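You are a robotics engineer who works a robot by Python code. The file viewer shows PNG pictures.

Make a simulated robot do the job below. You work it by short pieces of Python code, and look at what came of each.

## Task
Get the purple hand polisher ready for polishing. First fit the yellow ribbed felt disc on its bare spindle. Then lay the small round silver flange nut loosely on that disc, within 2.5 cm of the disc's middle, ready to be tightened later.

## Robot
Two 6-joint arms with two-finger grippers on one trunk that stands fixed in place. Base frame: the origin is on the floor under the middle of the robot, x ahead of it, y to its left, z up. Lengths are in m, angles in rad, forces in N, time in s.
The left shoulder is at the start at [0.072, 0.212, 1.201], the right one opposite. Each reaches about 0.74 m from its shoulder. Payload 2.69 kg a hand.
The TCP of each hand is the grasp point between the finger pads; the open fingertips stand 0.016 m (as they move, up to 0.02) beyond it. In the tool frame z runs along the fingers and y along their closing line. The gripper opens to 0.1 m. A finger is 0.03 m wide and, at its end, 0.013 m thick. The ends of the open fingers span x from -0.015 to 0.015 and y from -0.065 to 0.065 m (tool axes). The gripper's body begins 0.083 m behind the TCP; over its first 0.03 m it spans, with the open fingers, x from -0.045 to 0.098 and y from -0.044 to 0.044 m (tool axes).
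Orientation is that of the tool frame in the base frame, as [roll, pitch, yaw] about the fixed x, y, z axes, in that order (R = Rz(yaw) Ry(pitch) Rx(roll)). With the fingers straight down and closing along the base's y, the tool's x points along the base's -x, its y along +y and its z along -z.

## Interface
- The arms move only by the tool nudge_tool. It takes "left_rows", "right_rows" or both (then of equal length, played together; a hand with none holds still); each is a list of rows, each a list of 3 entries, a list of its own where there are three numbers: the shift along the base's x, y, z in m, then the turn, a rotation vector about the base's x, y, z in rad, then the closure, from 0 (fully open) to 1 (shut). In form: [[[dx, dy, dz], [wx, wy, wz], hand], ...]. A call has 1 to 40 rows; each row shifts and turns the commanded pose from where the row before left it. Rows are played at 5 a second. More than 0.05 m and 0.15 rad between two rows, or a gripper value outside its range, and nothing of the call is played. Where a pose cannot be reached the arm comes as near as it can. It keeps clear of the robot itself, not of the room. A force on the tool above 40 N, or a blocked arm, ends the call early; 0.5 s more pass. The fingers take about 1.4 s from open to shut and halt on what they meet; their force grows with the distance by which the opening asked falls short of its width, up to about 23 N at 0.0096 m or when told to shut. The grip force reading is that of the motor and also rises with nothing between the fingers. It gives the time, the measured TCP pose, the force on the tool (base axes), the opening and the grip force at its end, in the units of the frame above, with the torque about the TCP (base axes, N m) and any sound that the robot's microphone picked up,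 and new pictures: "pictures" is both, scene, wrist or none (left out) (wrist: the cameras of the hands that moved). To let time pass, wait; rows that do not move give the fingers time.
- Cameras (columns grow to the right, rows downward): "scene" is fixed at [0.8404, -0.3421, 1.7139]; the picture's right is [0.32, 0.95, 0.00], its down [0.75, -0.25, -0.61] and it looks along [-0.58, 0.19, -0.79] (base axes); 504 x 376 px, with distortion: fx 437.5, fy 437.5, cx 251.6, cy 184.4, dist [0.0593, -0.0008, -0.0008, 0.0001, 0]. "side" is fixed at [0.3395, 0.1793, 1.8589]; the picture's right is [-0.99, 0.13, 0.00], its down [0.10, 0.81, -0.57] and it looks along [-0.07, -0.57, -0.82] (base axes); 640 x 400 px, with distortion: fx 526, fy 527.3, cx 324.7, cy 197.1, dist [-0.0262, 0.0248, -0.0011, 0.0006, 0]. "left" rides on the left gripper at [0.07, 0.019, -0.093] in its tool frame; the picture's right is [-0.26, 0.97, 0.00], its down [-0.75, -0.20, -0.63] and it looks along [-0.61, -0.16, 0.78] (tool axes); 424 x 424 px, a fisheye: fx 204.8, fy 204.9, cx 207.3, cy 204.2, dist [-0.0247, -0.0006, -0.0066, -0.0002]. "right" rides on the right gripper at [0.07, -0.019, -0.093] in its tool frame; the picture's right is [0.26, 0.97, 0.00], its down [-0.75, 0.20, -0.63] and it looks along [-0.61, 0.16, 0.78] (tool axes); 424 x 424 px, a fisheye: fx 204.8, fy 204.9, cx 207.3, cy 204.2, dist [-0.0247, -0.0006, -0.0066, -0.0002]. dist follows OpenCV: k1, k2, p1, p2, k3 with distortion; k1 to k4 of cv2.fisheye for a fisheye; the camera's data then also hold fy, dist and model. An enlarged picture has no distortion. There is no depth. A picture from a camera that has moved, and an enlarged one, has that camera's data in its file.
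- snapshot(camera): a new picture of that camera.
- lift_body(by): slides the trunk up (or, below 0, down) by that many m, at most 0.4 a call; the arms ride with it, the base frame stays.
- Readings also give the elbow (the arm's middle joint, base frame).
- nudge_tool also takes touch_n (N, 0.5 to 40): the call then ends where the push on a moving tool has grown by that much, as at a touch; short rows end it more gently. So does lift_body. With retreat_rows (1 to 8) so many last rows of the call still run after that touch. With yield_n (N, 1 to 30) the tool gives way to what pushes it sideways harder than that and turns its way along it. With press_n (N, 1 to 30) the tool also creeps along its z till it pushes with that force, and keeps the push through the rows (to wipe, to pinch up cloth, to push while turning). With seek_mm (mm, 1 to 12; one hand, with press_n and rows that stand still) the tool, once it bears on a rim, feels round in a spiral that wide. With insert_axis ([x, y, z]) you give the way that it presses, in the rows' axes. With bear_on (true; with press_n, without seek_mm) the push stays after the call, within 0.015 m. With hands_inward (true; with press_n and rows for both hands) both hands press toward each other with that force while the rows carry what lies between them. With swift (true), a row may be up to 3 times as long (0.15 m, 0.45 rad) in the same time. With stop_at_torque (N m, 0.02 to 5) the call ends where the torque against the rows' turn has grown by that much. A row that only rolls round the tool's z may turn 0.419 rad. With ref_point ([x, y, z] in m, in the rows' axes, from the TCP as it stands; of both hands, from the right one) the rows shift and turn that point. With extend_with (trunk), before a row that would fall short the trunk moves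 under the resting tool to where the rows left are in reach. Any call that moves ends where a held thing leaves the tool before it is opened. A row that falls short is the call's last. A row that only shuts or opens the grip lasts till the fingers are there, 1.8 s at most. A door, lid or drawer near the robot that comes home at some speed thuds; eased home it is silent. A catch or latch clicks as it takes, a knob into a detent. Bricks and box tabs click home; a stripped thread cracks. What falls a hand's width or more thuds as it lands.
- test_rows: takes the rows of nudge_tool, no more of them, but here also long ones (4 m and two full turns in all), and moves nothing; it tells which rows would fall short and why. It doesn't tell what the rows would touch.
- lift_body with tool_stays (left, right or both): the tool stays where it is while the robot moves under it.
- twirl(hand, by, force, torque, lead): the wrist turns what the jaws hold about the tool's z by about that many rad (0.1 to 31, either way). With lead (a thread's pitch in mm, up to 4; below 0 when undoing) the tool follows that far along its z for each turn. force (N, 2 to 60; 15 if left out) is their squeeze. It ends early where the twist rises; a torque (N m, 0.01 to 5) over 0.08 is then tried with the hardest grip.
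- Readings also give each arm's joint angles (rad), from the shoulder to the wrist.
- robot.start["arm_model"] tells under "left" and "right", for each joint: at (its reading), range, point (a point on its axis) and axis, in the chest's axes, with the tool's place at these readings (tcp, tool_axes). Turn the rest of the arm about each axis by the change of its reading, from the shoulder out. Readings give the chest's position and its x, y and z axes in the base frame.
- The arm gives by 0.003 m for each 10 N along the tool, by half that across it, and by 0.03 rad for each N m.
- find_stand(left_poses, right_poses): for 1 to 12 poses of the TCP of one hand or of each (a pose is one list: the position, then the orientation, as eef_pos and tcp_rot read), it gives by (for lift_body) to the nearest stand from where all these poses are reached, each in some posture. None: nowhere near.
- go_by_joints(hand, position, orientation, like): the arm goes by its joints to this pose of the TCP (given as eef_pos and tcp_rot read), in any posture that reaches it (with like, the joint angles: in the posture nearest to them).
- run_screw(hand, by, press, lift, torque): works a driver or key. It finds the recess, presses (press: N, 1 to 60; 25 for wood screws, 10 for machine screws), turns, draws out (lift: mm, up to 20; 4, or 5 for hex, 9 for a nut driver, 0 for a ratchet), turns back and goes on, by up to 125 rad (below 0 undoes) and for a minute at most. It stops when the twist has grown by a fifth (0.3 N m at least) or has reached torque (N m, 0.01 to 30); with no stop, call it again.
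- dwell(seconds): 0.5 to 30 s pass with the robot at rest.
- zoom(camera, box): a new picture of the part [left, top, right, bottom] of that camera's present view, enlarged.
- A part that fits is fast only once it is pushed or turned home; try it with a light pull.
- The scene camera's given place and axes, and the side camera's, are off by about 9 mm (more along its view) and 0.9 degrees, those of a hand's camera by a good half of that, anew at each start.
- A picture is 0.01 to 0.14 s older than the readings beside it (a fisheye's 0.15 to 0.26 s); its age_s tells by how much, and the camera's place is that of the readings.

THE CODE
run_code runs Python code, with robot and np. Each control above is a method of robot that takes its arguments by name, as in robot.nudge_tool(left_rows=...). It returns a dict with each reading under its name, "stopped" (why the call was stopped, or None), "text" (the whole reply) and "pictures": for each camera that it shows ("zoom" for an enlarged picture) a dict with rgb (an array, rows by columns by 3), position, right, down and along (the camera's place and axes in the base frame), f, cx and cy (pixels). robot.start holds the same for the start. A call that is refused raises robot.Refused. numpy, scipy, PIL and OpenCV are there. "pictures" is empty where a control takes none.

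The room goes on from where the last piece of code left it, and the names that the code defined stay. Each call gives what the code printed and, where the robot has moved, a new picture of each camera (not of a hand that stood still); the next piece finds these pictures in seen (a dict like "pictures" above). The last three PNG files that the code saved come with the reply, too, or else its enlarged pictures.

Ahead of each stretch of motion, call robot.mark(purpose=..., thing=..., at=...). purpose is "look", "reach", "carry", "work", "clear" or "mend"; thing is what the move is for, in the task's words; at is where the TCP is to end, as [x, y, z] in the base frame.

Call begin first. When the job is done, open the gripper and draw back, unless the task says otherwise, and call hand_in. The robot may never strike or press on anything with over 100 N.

Request:
begin()

```text
The code runs in /workdir/runs/start0.
t: 0.0
left_eef_pos: [0.2704, 0.2874, 1.1279]
left_tcp_rot: [-3.141, 0.001, -3.141]
left_wrist_force: [-0.5, 0.8, 0.3]
left_torque: [-0.02, 0.01, 0.0]
left_width: 0.0998
left_finger_force: 0.2
left_joint angles: [0.096, 2.274, 0.0, 2.197, -0.92, 1.262, -2.625]
left_elbow: [0.0873, 0.4271, 1.388]
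right_eef_pos: [0.1767, -0.2698, 1.1951]
right_tcp_rot: [3.141, 0.0, 3.141]
right_wrist_force: [0.5, 0.5, -0.6]
right_torque: [-0.03, 0.04, 0.01]
right_width: 0.1
right_finger_force: 0.1
right_joint angles: [0.84, 1.874, 0.0, 2.36, -0.73, 1.866, -2.087]
right_elbow: [0.0995, -0.4799, 1.3111]
trunk travel left (down, up): [-0.759, 0.181]
chest position: [-0.0003, -0.0006, 1.2011]
chest axes: [[1.0, 0.0002, -0.0001], [-0.0002, 1.0, 0.0], [0.0001, 0.0, 1.0]]
at 0 s; pictures: scene, right, left, side
```

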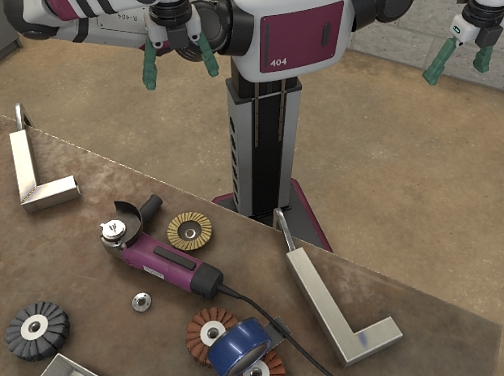

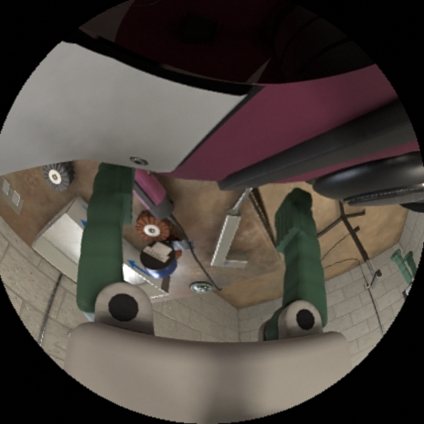

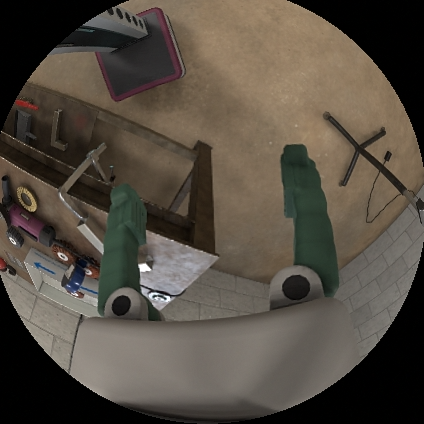

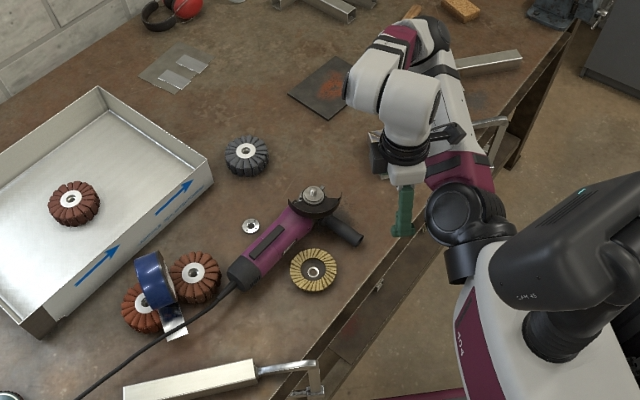

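```python
from PIL import Image
import cv2
print(robot.start.keys())
print(robot.start['arm_model'])
for k,v in robot.start['pictures'].items():
    print(k,{a:b for a,b in v.items() if a!='rgb'})
Z={}
Z['s1']=robot.zoom(camera='scene',box=[85,180,235,330])['pictures']['zoom']
Z['d1']=robot.zoom(camera='side',box=[220,170,380,310])['pictures']['zoom']
for k,v in Z.items():
    print(k,v['rgb'].shape,{a:b for a,b in v.items() if a!='rgb'})
    Image.fromarray(v['rgb']).save(k+'.png')
```

```text
dict_keys(['stopped', 'text', 't', 'left_eef_pos', 'left_tcp_rot', 'left_wrist_force', 'left_torque', 'left_width', 'left_finger_force', 'left_joint angles', 'left_elbow', 'right_eef_pos', 'right_tcp_rot', 'right_wrist_force', 'right_torque', 'right_width', 'right_finger_force', 'right_joint angles', 'right_elbow', 'trunk travel left (down, up)', 'chest position', 'chest axes', 'pictures', 'arm_model'])
{'left': {'at': [0.09582, 2.27486, 0.0, 2.19685, -0.92031, 1.26152, -2.62567], 'range': [[-1.15192, 2.96706], [-0.40143, 2.56563], [0.0, 0.0], [0.03491, 2.51327], [-2.86234, 2.86234], [-2.00713, 2.00713], [-3.00197, 3.00197]], 'point': [[0.0699, 0.148, 0.0001], [0.0717, 0.2122, 0.0001], [0.0685, 0.2781, 0.0559], [0.0883, 0.4309, 0.1884], [0.1659, 0.412, 0.1813], [0.2705, 0.2873, 0.1327], [0.2705, 0.2873, 0.0777]], 'axis': [[0.0, -0.9553, -0.2955], [0.9954, -0.0283, 0.0915], [0.0, 0.0, 0.0], [0.088, 0.6461, -0.7582], [-0.8287, 0.4699, 0.3042], [0.4932, 0.8699, -0.0001], [0.0, 0.0001, 1.0]], 'slides': [False, False, False, False, False, False, False], 'tcp': [0.2705, 0.2873, -0.0723], 'tool_axes': [[-1.0, -0.0002, 0.0], [-0.0002, 1.0, -0.0001], [0.0, -0.0001, -1.0]]}, 'right': {'at': [0.83881, 1.87361, 0.0, 2.35899, -0.72937, 1.86523, -2.08776], 'range': [[-1.15192, 2.96706], [-0.40143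, 2.56563], [0.0, 0.0], [0.03491, 2.51327], [-2.86234, 2.86234], [-2.00713, 2.00713], [-3.00197, 3.00197]], 'point': [[0.0699, -0.148, 0.0001], [0.084, -0.2104, 0.0061], [0.0839, -0.2928, 0.0317], [0.1018, -0.479, 0.1112], [0.1504, -0.4305, 0.1527], [0.1766, -0.2693, 0.1991], [0.1766, -0.2693, 0.1441]], 'axis': [[0.0, -0.9553, 0.2955], [-0.6684, -0.2198, -0.7106], [0.0, 0.0, 0.0], [-0.7438, 0.2002, 0.6377], [0.4728, 0.832, 0.2902], [-0.8694, 0.494, 0.0], [0.0, 0.0, -1.0]], 'slides': [False, False, False, False, False, False, False], 'tcp': [0.1766, -0.2693, -0.0059], 'tool_axes': [[-1.0, -0.0003, 0.0], [-0.0003, 1.0, 0.0], [0.0, 0.0, -1.0]]}}
scene {'position': array([ 0.8404, -0.3421,  1.7139]), 'right': array([0.3178, 0.9482, 0.    ]), 'down': array([ 0.7529, -0.2523, -0.6078]), 'along': array([-0.5763,  0.1931, -0.7941]), 'f': 437.5, 'cx': 251.6, 'cy': 184.4, 'fy': 437.5, 'dist': array([ 0.0593, -0.0008, -0.0008,  0.0001,  0.    ]), 'model': 'radial', 'age_s': 0.056}
right {'position': array([ 0.107 , -0.2887,  1.2892]), 'right': array([-2.583e-01,  9.661e-01, -7.000e-04]), 'down': array([0.7504, 0.2012, 0.6295]), 'along': array([ 0.6083,  0.162 , -0.7769]), 'f': 204.8, 'cx': 207.3, 'cy': 204.2, 'fy': 204.9, 'dist': array([-0.0247, -0.0006, -0.0066, -0.0002]), 'model': 'fisheye', 'age_s': 0.188}
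left {'position': array([0.2021, 0.3073, 1.2209]), 'right': array([ 0.2571,  0.9664, -0.0015]), 'down': array([ 0.7509, -0.1988,  0.6299]), 'along': array([ 0.6083, -0.1631, -0.7768]), 'f': 204.8, 'cx': 207.3, 'cy': 204.2, 'fy': 204.9, 'dist': array([-0.0247, -0.0006, -0.0066, -0.0002]), 'model': 'fisheye', 'age_s': 0.195}
side {'position': array([0.3395, 0.1793, 1.8589]), 'right': array([-0.9918,  0.1276,  0.    ]), 'down': array([ 0.1049,  0.815 , -0.5699]), 'along': array([-0.0727, -0.5652, -0.8217]), 'f': 526.0, 'cx': 324.7, 'cy': 197.1, 'fy': 527.3, 'dist': array([-0.0262,  0.0248, -0.0011,  0.0006,  0.    ]), 'model': 'radial', 'age_s': 0.077}
s1 (376, 504, 3) {'position': array([ 0.8404, -0.3421,  1.7139]), 'right': array([0.3178, 0.9482, 0.    ]), 'down': array([ 0.7529, -0.2523, -0.6078]), 'along': array([-0.5763,  0.1931, -0.7941]), 'f': 1103.5, 'cx': 481.1, 'cy': 11.1, 'age_s': 0.056}
d1 (397, 640, 3) {'position': array([0.3395, 0.1793, 1.8589]), 'right': array([-0.9918,  0.1276,  0.    ]), 'down': array([ 0.1049,  0.815 , -0.5699]), 'along': array([-0.0727, -0.5652, -0.8217]), 'f': 1491.0, 'cx': 390.3, 'cy': 76.5, 'age_s': 0.077}
at 0 s; pictures: s1.png, d1.png
```

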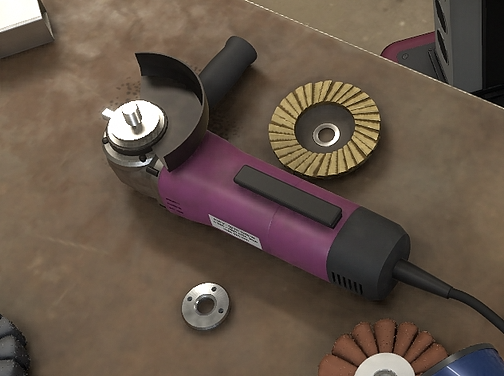

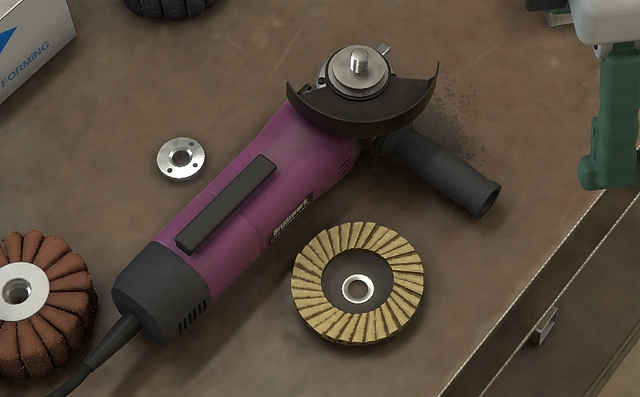

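```python
def zm(cam,c,h,name,scale=1.5):
    W,H=(504,376) if cam=='scene' else ((640,400) if cam=='side' else (424,424))
    w=h*W/H
    p=robot.zoom(camera=cam,box=[c[0]-w/2,c[1]-h/2,c[0]+w/2,c[1]+h/2])['pictures']['zoom']
    Z[name]=p
    return p
def pair(names,fn,scale=1.5):
    ims=[cv2.resize(Z[n]['rgb'],None,fx=scale,fy=scale,interpolation=cv2.INTER_CUBIC) for n in names]
    H=max(i.shape[0] for i in ims)
    ims=[np.pad(i,((0,H-i.shape[0]),(0,0),(0,0))) for i in ims]
    Image.fromarray(np.hstack(ims)).save(fn)
zm('scene',(190,231),60,'s_disc');zm('side',(313,270),66,'d_disc')
zm('scene',(120,223),66,'s_sp');zm('side',(315,200),66,'d_sp')
zm('scene',(142,301),50,'s_nut');zm('side',(251,226),50,'d_nut')
for n in ['disc','sp','nut']:
    pair(['s_'+n,'d_'+n],n+'.png',1)
    for c in 'sd':
        v=Z[c+'_'+n];print(c,n,v['rgb'].shape,v['f'],v['cx'],v['cy'])
```

```text
s disc (376, 504, 3) 2747.7 637.7 -103.9
d disc (397, 640, 3) 3160.9 390.3 -239.6
s sp (376, 504, 3) 2501.8 999.2 -31.9
d sp (397, 640, 3) 3168.9 378.4 180.7
s nut (376, 504, 3) 3314.1 1075.6 -688.7
d nut (397, 640, 3) 4172.4 905.5 -31.2
at 0 s; pictures: disc.png, sp.png, nut.png
```

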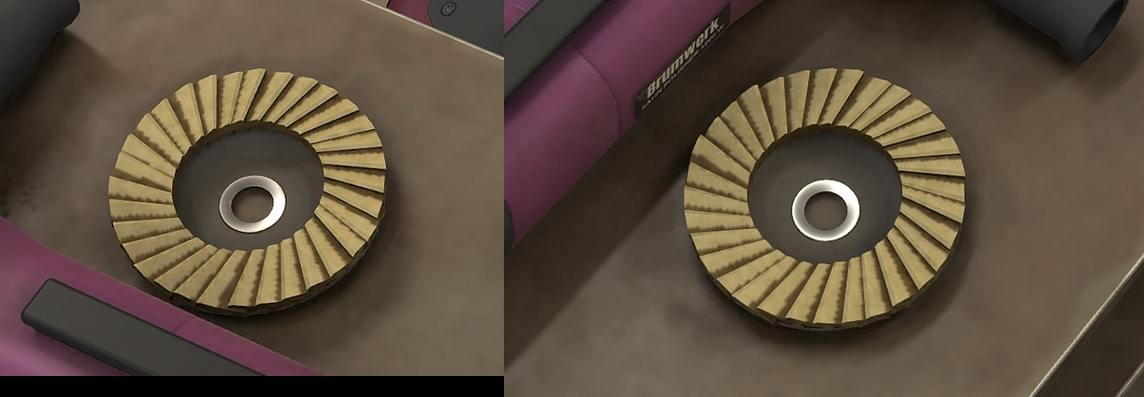

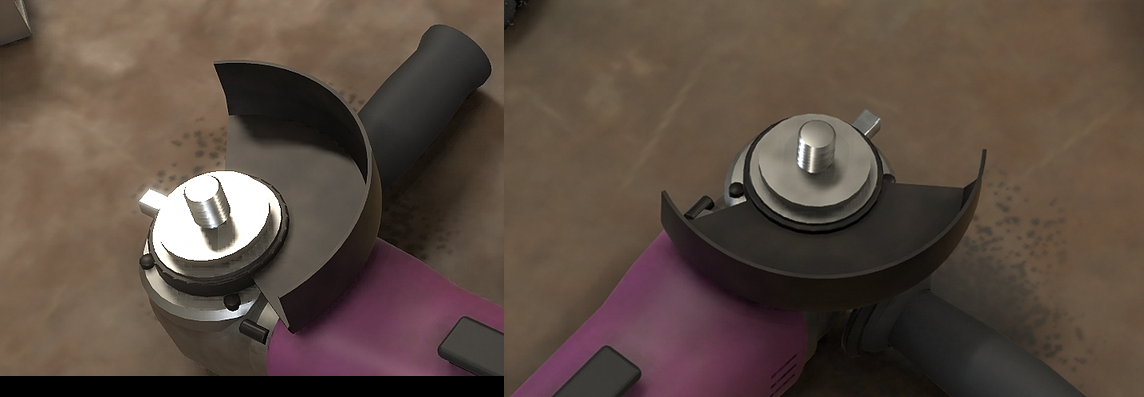

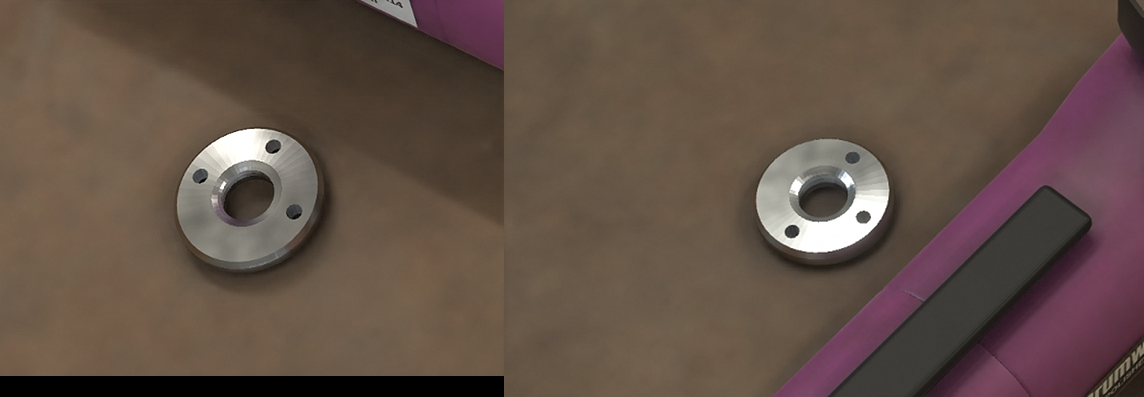

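```python
from scipy.spatial.transform import Rotation as Rot
from scipy.optimize import least_squares
np.set_printoptions(precision=4,suppress=True,linewidth=150)
def ray(p,uv):
    uv=np.array(uv,float)
    if 'dist' in p and p.get('model')=='fisheye':
        K=np.array([[p['f'],0,p['cx']],[0,p['fy'],p['cy']],[0,0,1]])
        x,y=cv2.fisheye.undistortPoints(uv.reshape(1,1,2),K,np.array(p['dist']).reshape(4,1)).ravel()
    elif 'dist' in p:
        K=np.array([[p['f'],0,p['cx']],[0,p['fy'],p['cy']],[0,0,1]])
        x,y=cv2.undistortPoints(uv.reshape(1,1,2),K,np.array(p['dist'])).ravel()
    else:
        x=(uv[0]-p['cx'])/p['f'];y=(uv[1]-p['cy'])/p['f']
    d=x*p['right']+y*p['down']+p['along']
    return np.array(p['position']),d/np.linalg.norm(d)
def proj(p,X):
    X=np.atleast_2d(X)-p['position']
    c=np.stack([X@p['right'],X@p['down'],X@p['along']],1)
    if 'dist' in p:
        K=np.array([[p['f'],0,p['cx']],[0,p['fy'],p['cy']],[0,0,1]])
        if p.get('model')=='fisheye':
            return cv2.fisheye.projectPoints(c.reshape(-1,1,3),np.zeros(3),np.zeros(3),K,np.array(p['dist']).reshape(4,1))[0].reshape(-1,2)
        return cv2.projectPoints(c,np.zeros(3),np.zeros(3),K,np.array(p['dist']))[0].reshape(-1,2)
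    return np.stack([p['f']*c[:,0]/c[:,2]+p['cx'],p['f']*c[:,1]/c[:,2]+p['cy']],1)
def tri(*obs):
    A=np.zeros((3,3));b=np.zeros(3);rs=[]
    for p,uv in obs:
        o,d=ray(p,uv);M=np.eye(3)-np.outer(d,d);A+=M;b+=M@o;rs.append((o,M))
    X=np.linalg.solve(A,b)
    return X,[round(float(np.linalg.norm(M@(X-o))),4) for o,M in rs]
def onz(p,uv,z):
    o,d=ray(p,uv);return o+d*(z-o[2])/d[2]
P={}
for name,k,a,b in [('disc hole','disc',(252.5,204),(825.5-504,210)),('disc top','disc',(247,188),(824.5-504,196)),
  ('sp tip','sp',(202,189),(817-504,133)),('flange','sp',(214,217),(815-504,160)),('guardA','sp',(215,62),(985-504,150)),('guardB','sp',(279,298),(662-504,191)),
  ('lever','sp',(152,197),(869-504,119)),
  ('nut','nut',(247.5,193),(822.5-504,195.5)),('nh1','nut',(273,146.5),(863.5-504,217)),('nh2','nut',(200,176),(852.5-504,158)),('nh3','nut',(293.5,211.5),(792-504,232))]:
    P[name],e=tri((Z['s_'+k],a),(Z['d_'+k],b));print(name,P[name],e)
for c,k,a,b,z in [('s','disc',(108,190),(386,185),'disc top'),('d','disc',(684-504,196),(965-504,196),'disc top'),('s','disc',(173,188),(324,188),'disc top'),('s','disc',(219,204),(286,204),'disc hole'),('s','disc',(232,204),(273,204),'disc hole'),('d','disc',(804-504,210),(847-504,210),'disc hole'),('d','nut',(756-504,195),(889-504,195),'nut'),('d','nut',(798-504,199),(848-504,199),'nut'),('d','sp',(798-504,133),(835-504,133),'sp tip'),('d','sp',(759-504,160),(871-504,160),'flange')]:
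    print(c,k,np.linalg.norm(onz(Z[c+'_'+k],a,P[z][2])-onz(Z[c+'_'+k],b,P[z][2])))
```

```text
disc hole [ 0.3037 -0.3149  0.8605] [0.0066, 0.0066]
disc top [ 0.3036 -0.3153  0.8711] [0.0062, 0.0062]
sp tip [ 0.2826 -0.4651  0.9475] [0.0058, 0.0058]
flange [ 0.2837 -0.4653  0.9304] [0.006, 0.006]
guardA [ 0.2242 -0.4532  0.9434] [0.0055, 0.0055]
guardB [ 0.3391 -0.445   0.9509] [0.0058, 0.0058]
lever [ 0.2614 -0.4873  0.9215] [0.0058, 0.0058]
nut [ 0.4283 -0.4459  0.8601] [0.0065, 0.0065]
nh1 [ 0.4174 -0.4371  0.8604] [0.0066, 0.0066]
nh2 [ 0.4193 -0.4573  0.8599] [0.0065, 0.0065]
nh3 [ 0.4374 -0.4351  0.86  ] [0.0066, 0.0066]
s disc 0.09916217289543726
d disc 0.09754124647295727
s disc 0.053940382340248484
s disc 0.024136144175425527
s disc 0.014769879271528997
d disc 0.015044653367487974
d nut 0.037341941271058283
d nut 0.014029333648210036
d sp 0.013087198839224478
d sp 0.04011844904626576
at 0 s; pictures: none, as the robot has not moved
```

```python
zm('scene',(113,229),28,'s_sp2');zm('side',(314,194),30,'d_sp2')
zm('scene',(142,301),26,'s_nut2');zm('side',(251,226),24,'d_nut2')
zm('scene',(180,60),90,'s_f');zm('side',(405,210),80,'d_f')
for n in ['sp2','nut2','f']:
    pair(['s_'+n,'d_'+n],n+'.png',1.4)
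    for c in 'sd':
        v=Z[c+'_'+n];print(c,n,v['rgb'].shape,v['f'],v['cx'],v['cy'])
```

```text
s sp2 (376, 504, 3) 5900.3 2109.4 -410.2
d sp2 (397, 640, 3) 6973.3 461.3 239.7
s nut2 (376, 504, 3) 6359.8 1833.1 -1495.2
d nut2 (397, 640, 3) 8075.5 1452.7 -244.6
s f (376, 504, 3) 1842.0 551.1 707.3
d f (397, 640, 3) 2610.5 -79.1 134.0
at 0 s; pictures: sp2.png, nut2.png, f.png
```

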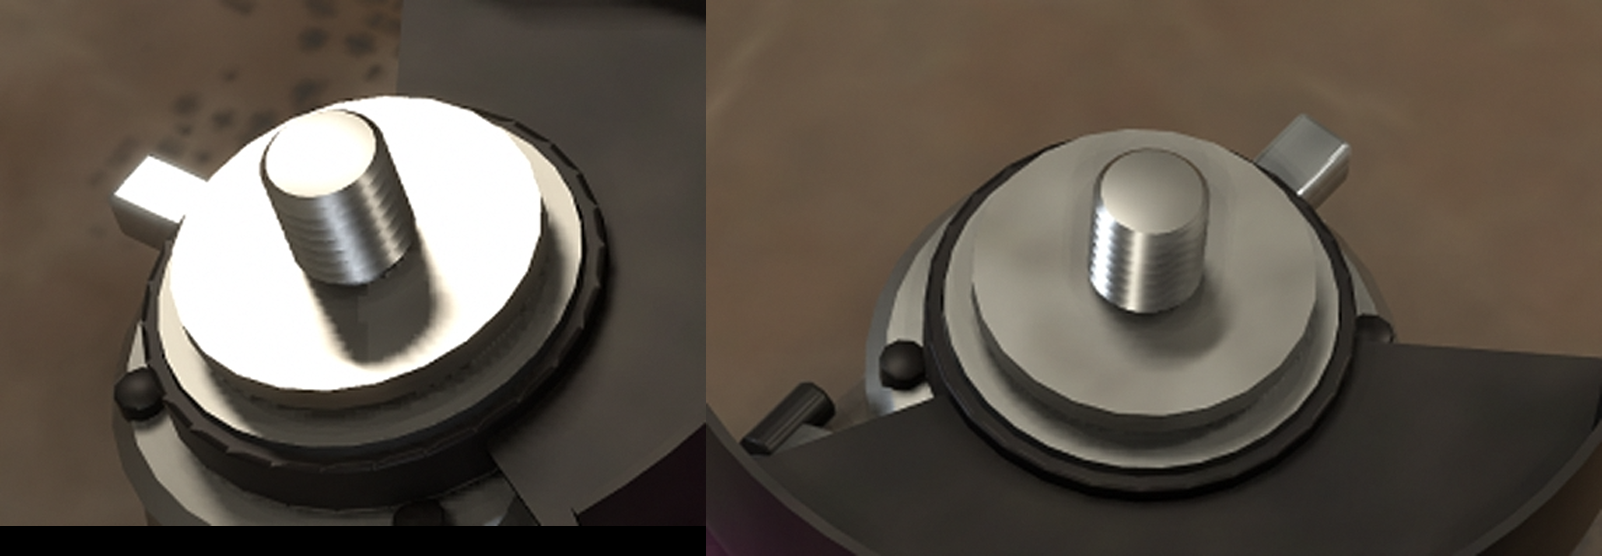

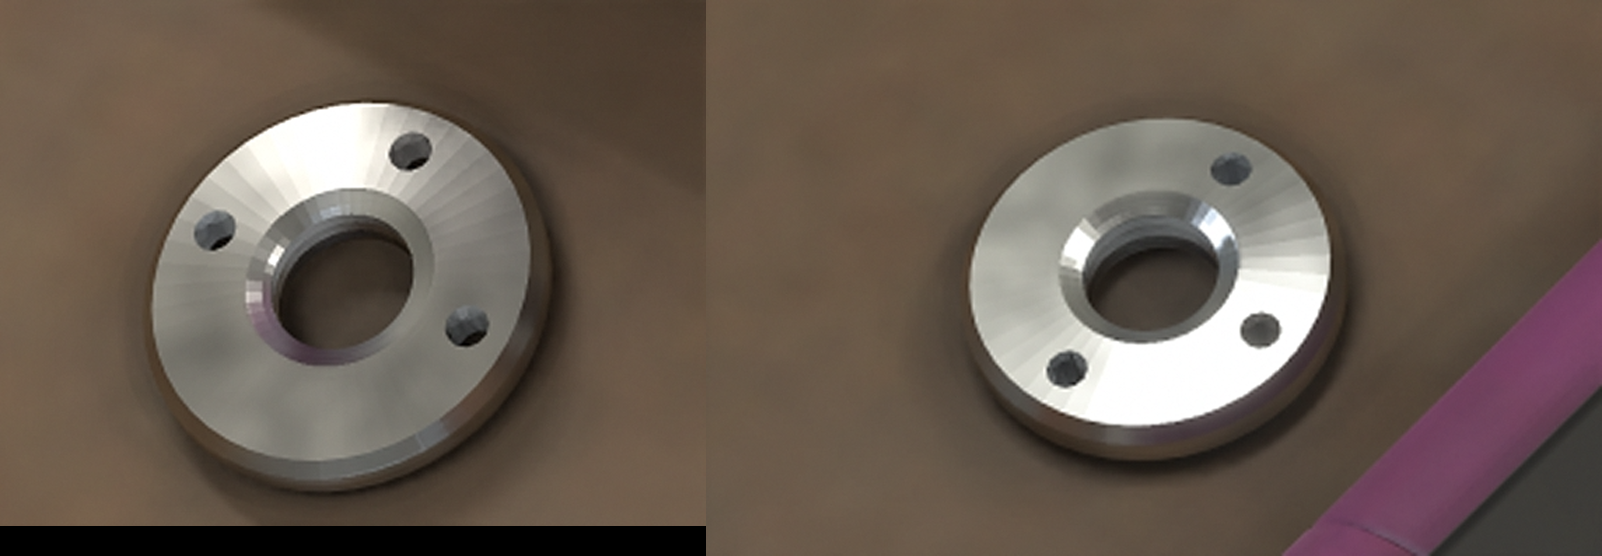

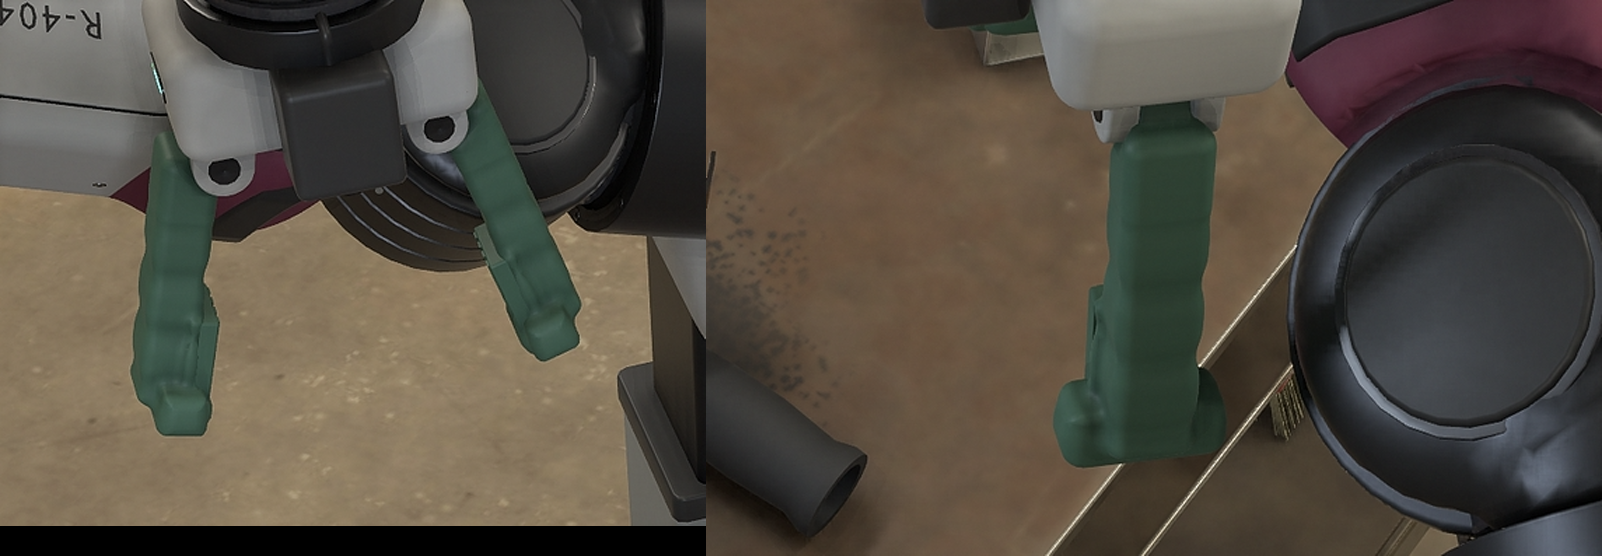

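```python
# top view from both cameras, on a plane
def ortho(p,z,x0,x1,y0,y1,s=2000):
    xs=np.arange(x1,x0,-1/s);ys=np.arange(y1,y0,-1/s)
    X,Y=np.meshgrid(xs,ys,indexing='ij')
    uv=proj(p,np.stack([X.ravel(),Y.ravel(),np.full(X.size,z)],1)).reshape(X.shape+(2,)).astype(np.float32)
    return cv2.remap(p['rgb'],uv[...,0],uv[...,1],cv2.INTER_CUBIC)
for name,a,b in [('handle end',(241,49),(489,203)),('paddle a',(243,166),(262,154)),('paddle b',(235,183),(277,167)),('paddle c',(342,208),(175,241))]:
    P[name],e=tri((Z['s1'],a),(Z['d1'],b));print(name,P[name],e)
for name,a,b in [('paddle1',(243,166),(277,167)),('paddle2',(235,183),(262,154)),('paddle3',(342,208),(189,254)),('paddle4',(333,228),(175,241)),('cord',(401,268),(133,322))]:
    P[name],e=tri((Z['s1'],a),(Z['d1'],b));print(name,P[name],e)
zm('scene',(145,205),50,'s_t');zm('side',(350,215),55,'d_t')
pair(['s_t','d_t'],'t.png',1.4)
zm('scene',(190,240),32,'s_disc2');zm('side',(313,283),32,'d_disc2')
pair(['s_disc2','d_disc2'],'disc2.png',1.4)
```

```text
handle end [ 0.1963 -0.3683  0.8731] [0.0053, 0.0053]
paddle a [ 0.363  -0.3878  0.9446] [0.0067, 0.0067]
paddle b [ 0.3535 -0.3991  0.9065] [0.0065, 0.0065]
paddle c [ 0.4276 -0.3222  0.9506] [0.0062, 0.0062]
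paddle1 [ 0.3527 -0.388   0.9261] [0.0055, 0.0055]
paddle2 [ 0.364  -0.3986  0.9259] [0.0077, 0.0077]
paddle3 [ 0.4194 -0.321   0.9337] [0.0053, 0.0053]
paddle4 [ 0.4302 -0.3331  0.9297] [0.0072, 0.0072]
cord [ 0.4654 -0.2898  0.899 ] [0.0071, 0.0071]
at 0 s; pictures: t.png, disc2.png
```

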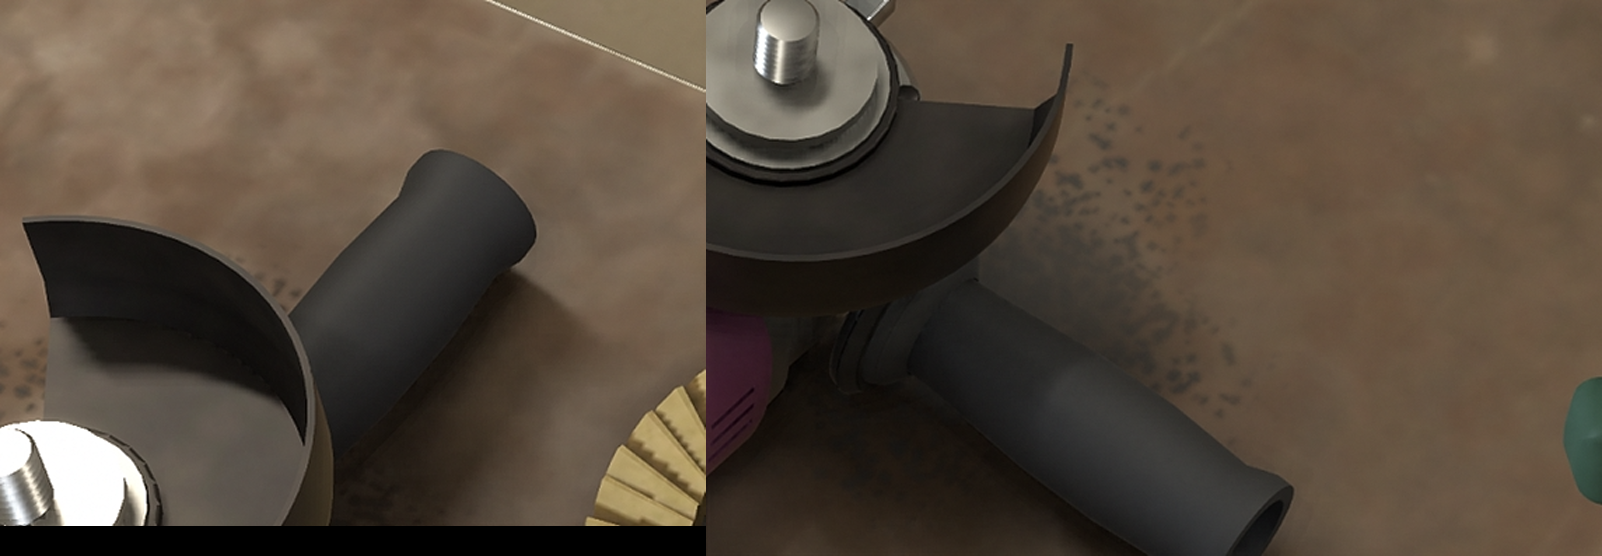

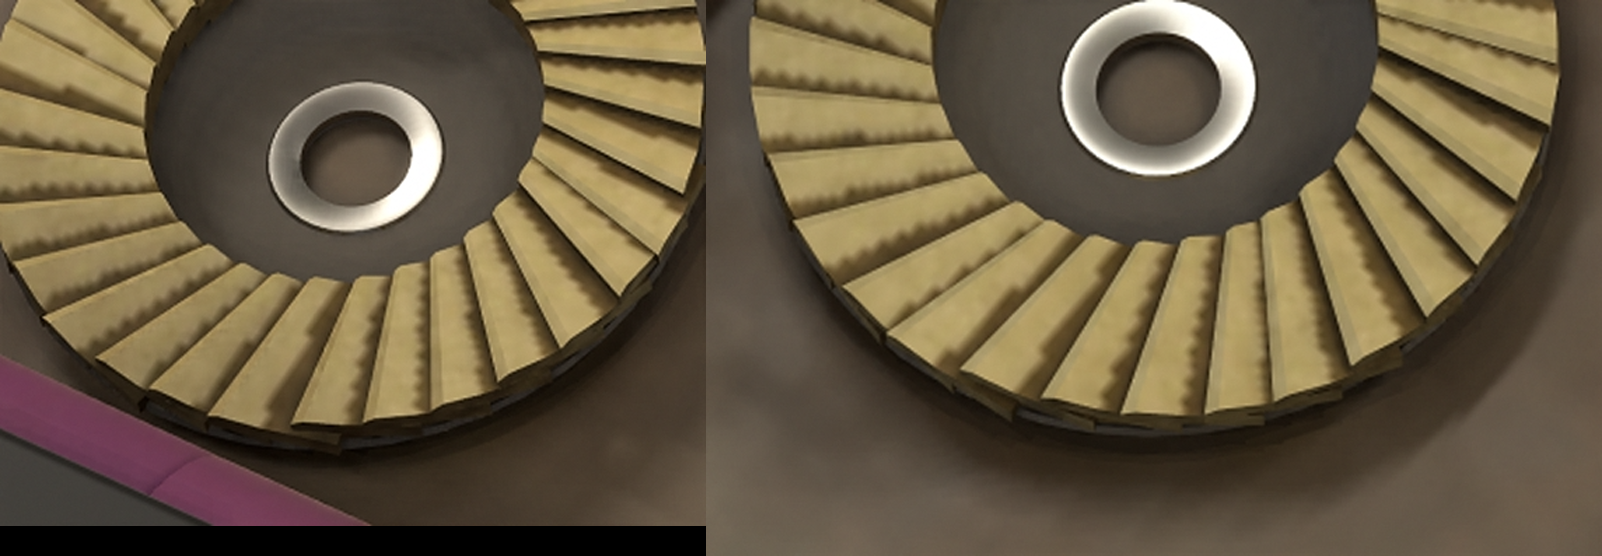

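```python
S=dict(robot.start)
def pose(r=None):
    r=r or S
    return np.array(r['right_eef_pos']),Rot.from_euler('xyz',r['right_tcp_rot'])
R0=Rot.from_matrix([[-1,0,0],[0,1,0],[0,0,-1]])
Rg=Rot.from_rotvec([0,0,-np.pi/4])*R0
def rows_path(p0,Ra,pts,Rb,g0,g1,n,gspan=(0,1),rspan=(0,1)):
    """smooth Bezier from p0 through control points pts, eased in time"""
    C=np.array([p0]+list(pts),float)
    def bez(t):
        Q=C.copy()
        while len(Q)>1: Q=Q[:-1]*(1-t)+Q[1:]*t
        return Q[0]
    ts=np.linspace(0,1,200);B=np.array([bez(t) for t in ts]);L=np.r_[0,np.cumsum(np.linalg.norm(np.diff(B,axis=0),axis=1))]
    w=(Rb*Ra.inv()).as_rotvec();rows=[];pp=C[0];fr=0
    for i in range(1,n+1):
        u=i/n;s=0.25*u+0.75*(3*u*u-2*u**3)
        p=bez(np.interp(s*L[-1],L,ts)) if L[-1]>1e-9 else C[0]
        f=np.clip((s-rspan[0])/(rspan[1]-rspan[0]),0,1)
        g=g0+(g1-g0)*np.clip((u-gspan[0])/(gspan[1]-gspan[0]),0,1)
        rows.append([(p-pp).tolist(),(w*(f-fr)).tolist(),float(g)]);pp=p;fr=f
    return rows
p0,Ra=pose()
way=[([0.277,-0.342,0.955],Rg),([0.277,-0.342,0.87],Rg),([0.277,-0.342,1.0],Rg),([0.256,-0.492,1.0],Rg),([0.256,-0.492,0.945],Rg),([0.256,-0.492,1.0],Rg),([0.428,-0.446,1.0],Rg),([0.428,-0.446,0.87],Rg),([0.428,-0.446,1.0],Rg),([0.283,-0.465,0.96],Rg)]
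rows=[];pp,Rp=p0,Ra
for p,Rr in way:
    rows.append([(np.array(p)-pp).tolist(),(Rr*Rp.inv()).as_rotvec().tolist(),0.5]);pp,Rp=np.array(p),Rr
print(robot.test_rows(right_rows=rows)['text'])
# bench height from texture
zm('scene',(110,290),120,'s_w');zm('side',(290,200),150,'d_w')
a=ortho(Z['s1'],0.853,0.15,0.5,-0.55,-0.22);b=ortho(Z['d1'],0.853,0.15,0.5,-0.55,-0.22)
Image.fromarray(np.hstack([a,b])).save('o.png')
```

```text
right hand would fall short: row 1, 2, 3, 4, 5, 6, 7, 8, 9, 10 (row 1: the arm would meet the robot's body; short by 0.258 m and 0.75 rad; the last pose is in reach with the trunk moved by 0.05 m; with extend_with the robot looks for a place from which the rows are in reach)
at 0 s; pictures: scene, side, o.png
```

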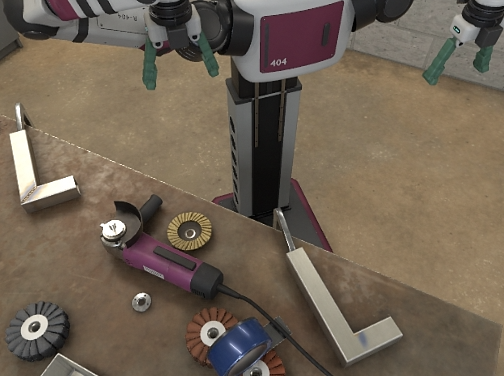

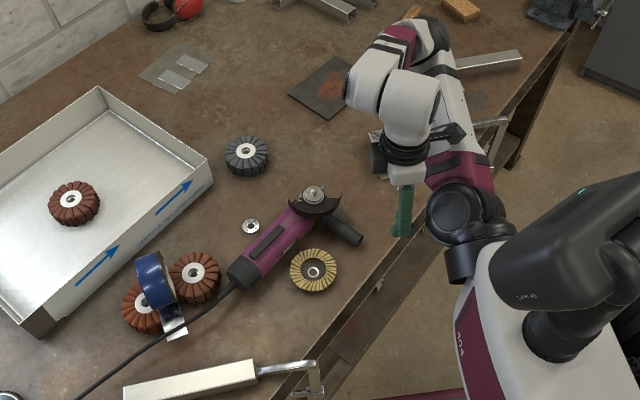

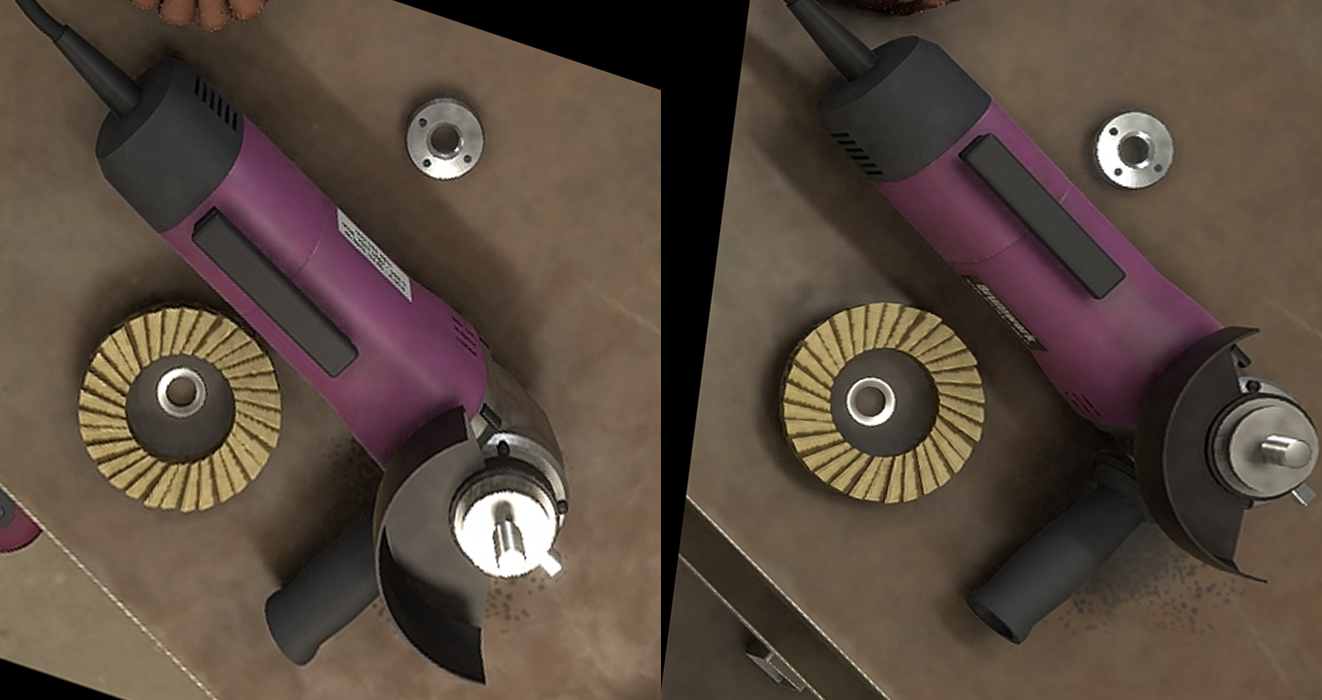

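```python
def test(way,g=0.5):
    rows=[];pp,Rp=pose()
    for p,Rr in way:
        rows.append([(np.array(p)-pp).tolist(),(Rr*Rp.inv()).as_rotvec().tolist(),g]);pp,Rp=np.array(p),Rr
    return robot.test_rows(right_rows=rows)['text'].split('\nat ')[0]
def Ry(d): return Rot.from_rotvec([0,0,np.radians(d)])*R0
for d in [-45,-30,0,45,90,135]:
    Rr=Ry(d)
    way2=[([0.28,-0.33,1.15],R0)]+[(p,Rr) for p,_ in way]
    print(d,test(way2))
for d in [-45,-30,0]:
    print(d,robot.find_stand(right_poses=[list(p)+list(Ry(d).as_euler('xyz')) for p,_ in way])['text'])
```

```text
-45 right hand would fall short: row 1, 5, 6, 7, 8, 11 (row 1: joint 5 at its end (1 is at the shoulder); short by 0.074 m and 0.0 rad; the last pose is in reach with the trunk moved by 0.05 m; with extend_with the robot looks for a place from which the rows are in reach)
-30 right hand would fall short: row 1, 5, 6, 7, 8, 11 (row 1: joint 5 at its end (1 is at the shoulder); short by 0.074 m and 0.0 rad; the last pose is in reach with the trunk moved by 0.05 m; with extend_with the robot looks for a place from which the rows are in reach)
0 right hand would fall short: row 1, 5, 6, 7, 8, 9, 10, 11 (row 1: joint 5 at its end (1 is at the shoulder); short by 0.074 m and 0.0 rad; the last pose is in reach with the trunk moved by 0.05 m; with extend_with the robot looks for a place from which the rows are in reach)
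45 right hand would fall short: row 1, 2, 3, 4, 5, 6, 7, 8, 9, 10, 11 (row 1: joint 5 at its end (1 is at the shoulder); short by 0.074 m and 0.0 rad; the last pose is in reach with the trunk moved by 0.05 m; with extend_with the robot looks for a place from which the rows are in reach)
90 right hand would fall short: row 1, 2, 3, 4, 5, 6, 7, 8, 9, 10, 11 (row 1: joint 5 at its end (1 is at the shoulder); short by 0.074 m and 0.0 rad; the last pose is in reach with the trunk moved by 0.05 m; with extend_with the robot looks for a place from which the rows are in reach)
135 right hand would fall short: row 1, 2, 3, 4, 5, 6, 7, 8, 9, 10, 11 (row 1: joint 5 at its end (1 is at the shoulder); short by 0.074 m and 0.0 rad; the last pose is in reach with the trunk moved by 0.05 m; with extend_with the robot looks for a place from which the rows are in reach)
-45 by: 0.1
-30 by: 0.1
0 by: 0.1
at 0 s; pictures: scene, side
```

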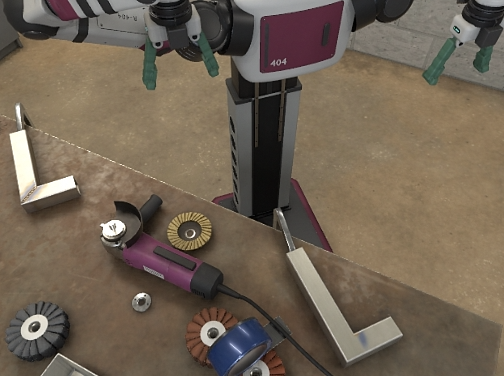

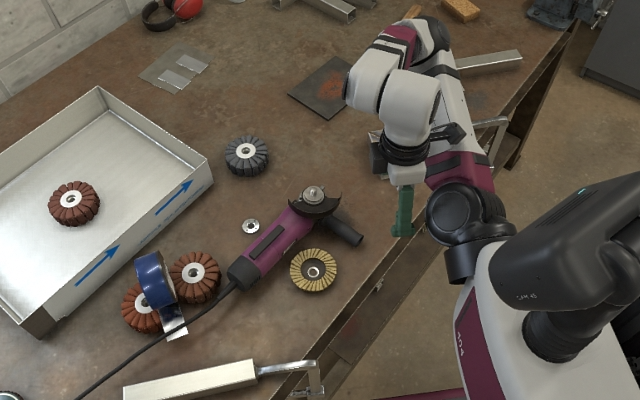

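```python
M=robot.start['arm_model']['right']
qa=np.array(M['at']);rng=np.array(M['range']);pts=np.array(M['point']);ax=np.array(M['axis'])
def fk(q,chest):
    Rr=np.eye(3);t=np.zeros(3);J=[]
    for i in range(7):
        J.append(Rr@pts[i]+t+chest)
        if i==2: continue
        Ri=Rot.from_rotvec(ax[i]/np.linalg.norm(ax[i])*(q[i]-qa[i])).as_matrix()
        t=Rr@(pts[i]-Ri@pts[i])+t;Rr=Rr@Ri
    return Rr@np.array(M['tcp'])+t+chest,Rr@np.array(M['tool_axes']).T,np.array(J)
idx=[0,1,3,4,5,6]
def ik(p,Rr,q0,chest):
    def f(x):
        q=np.zeros(7);q[idx]=x;a,B,_=fk(q,chest)
        return np.r_[a-p,0.2*(Rot.from_matrix(B)*Rr.inv()).as_rotvec()]
    s=least_squares(f,np.array(q0)[idx]);q=np.zeros(7);q[idx]=s.x
    return q,np.linalg.norm(s.fun)
ch=np.array(S['chest position'])
for dz in [0,0.05,0.1,0.15]:
    print('trunk',dz);q=qa.copy()
    for p,Rr in [([0.2,-0.29,1.1+dz],R0)]+way:
        q,e=ik(np.array(p),Rr,q,ch+[0,0,dz]);print(p,q,round(e,4),fk(q,ch+[0,0,dz])[2][3])
```

```text
trunk 0
[0.2, -0.29, 1.1] [ 0.5147  1.6373  0.      2.4934 -1.1112  1.8243 -2.0309] 0.0123 [ 0.1357 -0.4926  1.2438]
[0.277, -0.342, 0.955] [-0.008   1.3513  0.      2.155  -1.759   1.6847 -1.7859] 0.0 [ 0.0958 -0.4937  1.1384]
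[0.277, -0.342, 0.87] [-0.107   1.042   0.      2.0581 -2.0888  1.7155 -1.9665] 0.0 [ 0.0723 -0.4617  1.0545]
[0.277, -0.342, 1.0] [ 0.0311  1.5523  0.      2.1677 -1.5693  1.6056 -1.7496] 0.0 [ 0.1005 -0.5002  1.1968]
[0.256, -0.492, 1.0] [-0.4396  1.8749  0.      1.5491 -1.2427  1.2925 -2.5117] 0.0384 [ 0.0869 -0.4903  1.2778]
[0.256, -0.492, 0.945] [-0.6508  1.8711  0.      1.6189 -1.2395  0.9907 -2.5176] 0.0169 [ 0.08   -0.4914  1.2741]
[0.256, -0.492, 1.0] [-0.4396  1.8749  0.      1.5491 -1.2427  1.2925 -2.5117] 0.0384 [ 0.0869 -0.4903  1.2778]
[0.428, -0.446, 1.0] [ 0.5542  1.1326  0.      1.3059 -2.0817  1.9815 -2.4425] 0.0 [ 0.2048 -0.4597  1.1234]
[0.428, -0.446, 0.87] [ 0.3901  0.9392  0.      1.1919 -2.2598  1.7116 -2.5467] 0.0 [ 0.19   -0.4364  1.0593]
[0.428, -0.446, 1.0] [ 0.5542  1.1326  0.      1.3059 -2.0817  1.9815 -2.4425] 0.0 [ 0.2048 -0.4597  1.1234]
[0.283, -0.465, 0.96] [-0.5229  1.8769  0.      1.7066 -1.2982  1.0519 -2.3747] 0.0062 [ 0.0848 -0.4905  1.277 ]
trunk 0.05
[0.2, -0.29, 1.1500000000000001] [ 0.5147  1.6373  0.      2.4934 -1.1112  1.8243 -2.0309] 0.0123 [ 0.1357 -0.4926  1.2938]
[0.277, -0.342, 0.955] [-0.0676  1.162   0.      2.109  -1.9577  1.7188 -1.8804] 0.0 [ 0.0831 -0.4772  1.1355]
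[0.277, -0.342, 0.87] [-0.1515  0.8862  0.      1.9596 -2.2585  1.6737 -2.1007] 0.0 [ 0.0578 -0.4361  1.0682]
[0.277, -0.342, 1.0] [-0.0138  1.3312  0.      2.1519 -1.7794  1.6903 -1.7932] 0.0 [ 0.0948 -0.4924  1.1826]
[0.256, -0.492, 1.0] [-0.6319  1.8714  0.      1.6131 -1.2398  1.0185 -2.5164] 0.0192 [ 0.0807 -0.4913  1.3243]
[0.256, -0.492, 0.945] [-1.1053  2.1085  0.      1.6564 -0.8359  0.4869 -2.7658] 0.0 [ 0.1255 -0.4751  1.3494]
[0.256, -0.492, 1.0] [-0.6319  1.8714  0.      1.6131 -1.2398  1.0185 -2.5164] 0.0192 [ 0.0807 -0.4913  1.3243]
[0.428, -0.446, 1.0] [-1.2083  2.6905  0.      1.3383 -0.0236  0.6986 -3.0302] 0.0 [ 0.2582 -0.3823  1.3676]
[0.428, -0.446, 0.87] [-1.6588  2.9299  0.      1.1911  0.6195  0.5406 -3.4414] 0.0 [ 0.2981 -0.3559  1.2653]
[0.428, -0.446, 1.0] [-1.2083  2.6905  0.      1.3383 -0.0236  0.6986 -3.0302] 0.0 [ 0.2582 -0.3823  1.3676]
[0.283, -0.465, 0.96] [-1.0491  2.2085  0.      1.7051 -0.8293  0.4964 -2.6538] 0.0 [ 0.1495 -0.4623  1.3631]
trunk 0.1
[0.2, -0.29, 1.2000000000000002] [ 0.5147  1.6373  0.      2.4934 -1.1112  1.8243 -2.0309] 0.0123 [ 0.1357 -0.4926  1.3438]
[0.277, -0.342, 0.955] [-0.122   0.9933  0.      2.0318 -2.1422  1.7074 -2.0061] 0.0 [ 0.0676 -0.4543  1.1427]
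[0.277, -0.342, 0.87] [-0.1767  0.7498  0.      1.8297 -2.4004  1.5923 -2.2325] 0.0 [ 0.0478 -0.4091  1.0902]
[0.277, -0.342, 1.0] [-0.0735  1.1443  0.      2.1026 -1.9769  1.7197 -1.8919] 0.0 [ 0.0816 -0.4752  1.1808]
[0.256, -0.492, 1.0] [-1.0492  2.0728  0.      1.6552 -0.914   0.5397 -2.7116] 0.0 [ 0.1169 -0.4778  1.3983]
[0.256, -0.492, 0.945] [-1.4466  2.3424  0.      1.8113  0.338   0.0871 -3.7781] 0.0 [ 0.1839 -0.456   1.3822]
[0.256, -0.492, 1.0] [-1.0492  2.0728  0.      1.6552 -0.914   0.5397 -2.7116] 0.0 [ 0.1169 -0.4778  1.3983]
[0.428, -0.446, 1.0] [-1.3756  2.773   0.      1.3211  0.2098  0.5971 -3.1895] 0.0 [ 0.2778 -0.3737  1.3845]
[0.428, -0.446, 0.87] [-1.8723  3.0231  0.      0.9699  0.7654  0.5897 -3.464 ] 0.0 [ 0.2943 -0.3481  1.2596]
[0.428, -0.446, 1.0] [-1.3756  2.773   0.      1.3211  0.2098  0.5971 -3.1895] 0.0 [ 0.2778 -0.3737  1.3845]
[0.283, -0.465, 0.96] [-1.3639  2.3972  0.      1.7551 -0.119   0.1789 -3.2482] 0.0 [ 0.1981 -0.4452  1.3917]
trunk 0.15
[0.2, -0.29, 1.25] [ 0.5147  1.6373  0.      2.4934 -1.1112  1.8243 -2.0309] 0.0123 [ 0.1357 -0.4926  1.3938]
[0.277, -0.342, 0.955] [-0.1613  0.8432  0.      1.924  -2.3043  1.6532 -2.1411] 0.0 [ 0.0541 -0.428   1.159 ]
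[0.277, -0.342, 0.87] [-0.1789  0.6344  0.      1.6658 -2.5102  1.4764 -2.3526] 0.0 [ 0.0449 -0.3834  1.1193]
[0.277, -0.342, 1.0] [-0.1268  0.9775  0.      2.0224 -2.1596  1.7038 -2.0195] 0.0 [ 0.0661 -0.4518  1.1889]
[0.256, -0.492, 1.0] [-0.3832  1.3664  0.      1.5637 -1.7506  1.2042 -2.4821] 0.0 [ 0.036  -0.4942  1.294 ]
[0.256, -0.492, 0.945] [-0.297   1.1546  0.      1.4424 -1.9363  1.2391 -2.5712] 0.0 [ 0.0351 -0.4757  1.2359]
[0.256, -0.492, 1.0] [-0.3832  1.3664  0.      1.5637 -1.7506  1.2042 -2.4821] 0.0 [ 0.036  -0.4942  1.294 ]
[0.428, -0.446, 1.0] [ 0.3792  0.9057  0.      1.1519 -2.2911  1.6657 -2.5718] 0.0 [ 0.1897 -0.4308  1.2008]
[0.428, -0.446, 0.87] [ 0.4386  0.6956  0.      0.6405 -2.4516  1.2596 -2.8108] 0.0 [ 0.2153 -0.3858  1.1673]
[0.428, -0.446, 1.0] [ 0.3792  0.9057  0.      1.1519 -2.2911  1.6657 -2.5718] 0.0 [ 0.1897 -0.4308  1.2008]
[0.283, -0.465, 0.96] [-0.203   1.1255  0.      1.5228 -2.0012  1.3567 -2.4613] 0.0 [ 0.0534 -0.4728  1.2262]
at 0 s; pictures: none, as the robot has not moved
```

```python
p0,Ra=pose()
pre=np.array([0.277,-0.342,0.955])
for cp,rs in [([[0.25,-0.27,1.10],[0.277,-0.342,1.04]],(0.3,1)),([[0.27,-0.27,1.12],[0.277,-0.342,1.04]],(0.3,1)),([[0.26,-0.25,1.12],[0.277,-0.342,1.02]],(0.4,1)),([[0.25,-0.29,1.12],[0.277,-0.342,1.04]],(0.3,1)),([[0.28,-0.24,1.12],[0.277,-0.32,1.02]],(0.4,1))]:
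    rows=rows_path(p0,Ra,cp+[pre],Rg,0,0.6,12,rspan=rs)
    print(cp,rs,robot.test_rows(right_rows=rows)['text'].split('\nat ')[0])
    q=qa.copy();p=p0.copy();Rr=Ra;out=[]
    for r in rows:
        p=p+r[0];Rr=Rot.from_rotvec(r[1])*Rr;q,e=ik(p,Rr,q,ch);out.append((round(q[3],2),round(q[5],2),round(e,3)))
    print([tuple(map(float,o)) for o in out])
```

```text
[[0.25, -0.27, 1.1], [0.277, -0.342, 1.04]] (0.3, 1) right hand would fall short: row 2, 3, 4, 5, 6, 7, 8, 9, 10, 11, 12 (row 2: the arm would meet the robot's body; short by 0.017 m and 0.0 rad; another posture of the arm reaches the last pose; with extend_with the robot looks for a place from which the rows are in reach)
[(2.37, 1.84, 0.0), (2.37, 1.79, 0.0), (2.38, 1.74, 0.0), (2.37, 1.67, 0.0), (2.35, 1.61, 0.0), (2.31, 1.5, 0.0), (2.27, 1.31, 0.0), (2.22, 1.09, 0.0), (2.18, 0.87, 0.0), (2.15, 0.69, 0.0), (2.13, 0.55, 0.0), (2.12, 0.48, 0.0)]
[[0.27, -0.27, 1.12], [0.277, -0.342, 1.04]] (0.3, 1) right hand would fall short: row 2, 3, 4, 5, 6, 7, 8, 9, 10, 11, 12 (row 2: the arm would meet the robot's body; short by 0.009 m and 0.0 rad; another posture of the arm reaches the last pose; with extend_with the robot looks for a place from which the rows are in reach)
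[(2.36, 1.82, 0.0), (2.35, 1.75, 0.0), (2.34, 1.66, 0.0), (2.32, 1.56, 0.0), (2.3, 1.45, 0.0), (2.27, 1.35, 0.0), (2.24, 1.22, 0.0), (2.2, 1.05, 0.0), (2.17, 0.87, 0.0), (2.15, 0.69, 0.0), (2.13, 0.56, 0.0), (2.12, 0.48, 0.0)]
[[0.26, -0.25, 1.12], [0.277, -0.342, 1.02]] (0.4, 1) right hand would fall short: row 2, 3, 4, 5, 6, 7, 8, 9, 10, 11, 12 (row 2: the arm would meet the robot's body; short by 0.015 m and 0.0 rad; another posture of the arm reaches the last pose; with extend_with the robot looks for a place from which the rows are in reach)
[(2.36, 1.8, 0.0), (2.36, 1.7, 0.0), (2.36, 1.58, 0.0), (2.35, 1.46, 0.0), (2.34, 1.35, 0.0), (2.31, 1.24, 0.0), (2.27, 1.13, 0.0), (2.23, 0.99, 0.0), (2.19, 0.83, 0.0), (2.15, 0.68, 0.0), (2.13, 0.55, 0.0), (2.12, 0.48, 0.0)]
[[0.25, -0.29, 1.12], [0.277, -0.342, 1.04]] (0.3, 1) right hand would fall short: row 2, 3, 4, 5, 6, 7, 8, 9, 10, 11, 12 (row 2: the arm would meet the robot's body; short by 0.009 m and 0.0 rad; another posture of the arm reaches the last pose; with extend_with the robot looks for a place from which the rows are in reach)
[(2.36, 1.86, 0.0), (2.36, 1.88, 0.0), (2.36, 1.97, 0.001), (2.34, 1.88, 0.003), (2.31, 1.76, 0.004), (2.28, 1.63, 0.004), (2.25, 1.49, 0.002), (2.22, 1.54, 0.0), (2.19, 1.62, 0.0), (2.17, 1.65, 0.0), (2.16, 1.67, 0.0), (2.16, 1.68, 0.0)]
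[[0.28, -0.24, 1.12], [0.277, -0.32, 1.02]] (0.4, 1) right hand would fall short: row 2, 3, 4, 5, 6, 7, 8, 9, 10, 11, 12 (row 2: the arm would meet the robot's body; short by 0.013 m and 0.0 rad; another posture of the arm reaches the last pose; with extend_with the robot looks for a place from which the rows are in reach)
[(2.36, 1.78, 0.0), (2.35, 1.66, 0.0), (2.35, 1.5, 0.0), (2.34, 1.33, 0.0), (2.33, 1.18, 0.0), (2.3, 1.05, 0.0), (2.27, 0.94, 0.0), (2.24, 0.83, 0.0), (2.2, 0.73, 0.0), (2.16, 0.62, 0.0), (2.13, 0.53, 0.0), (2.12, 0.48, 0.0)]
at 0 s; pictures: scene, side
```

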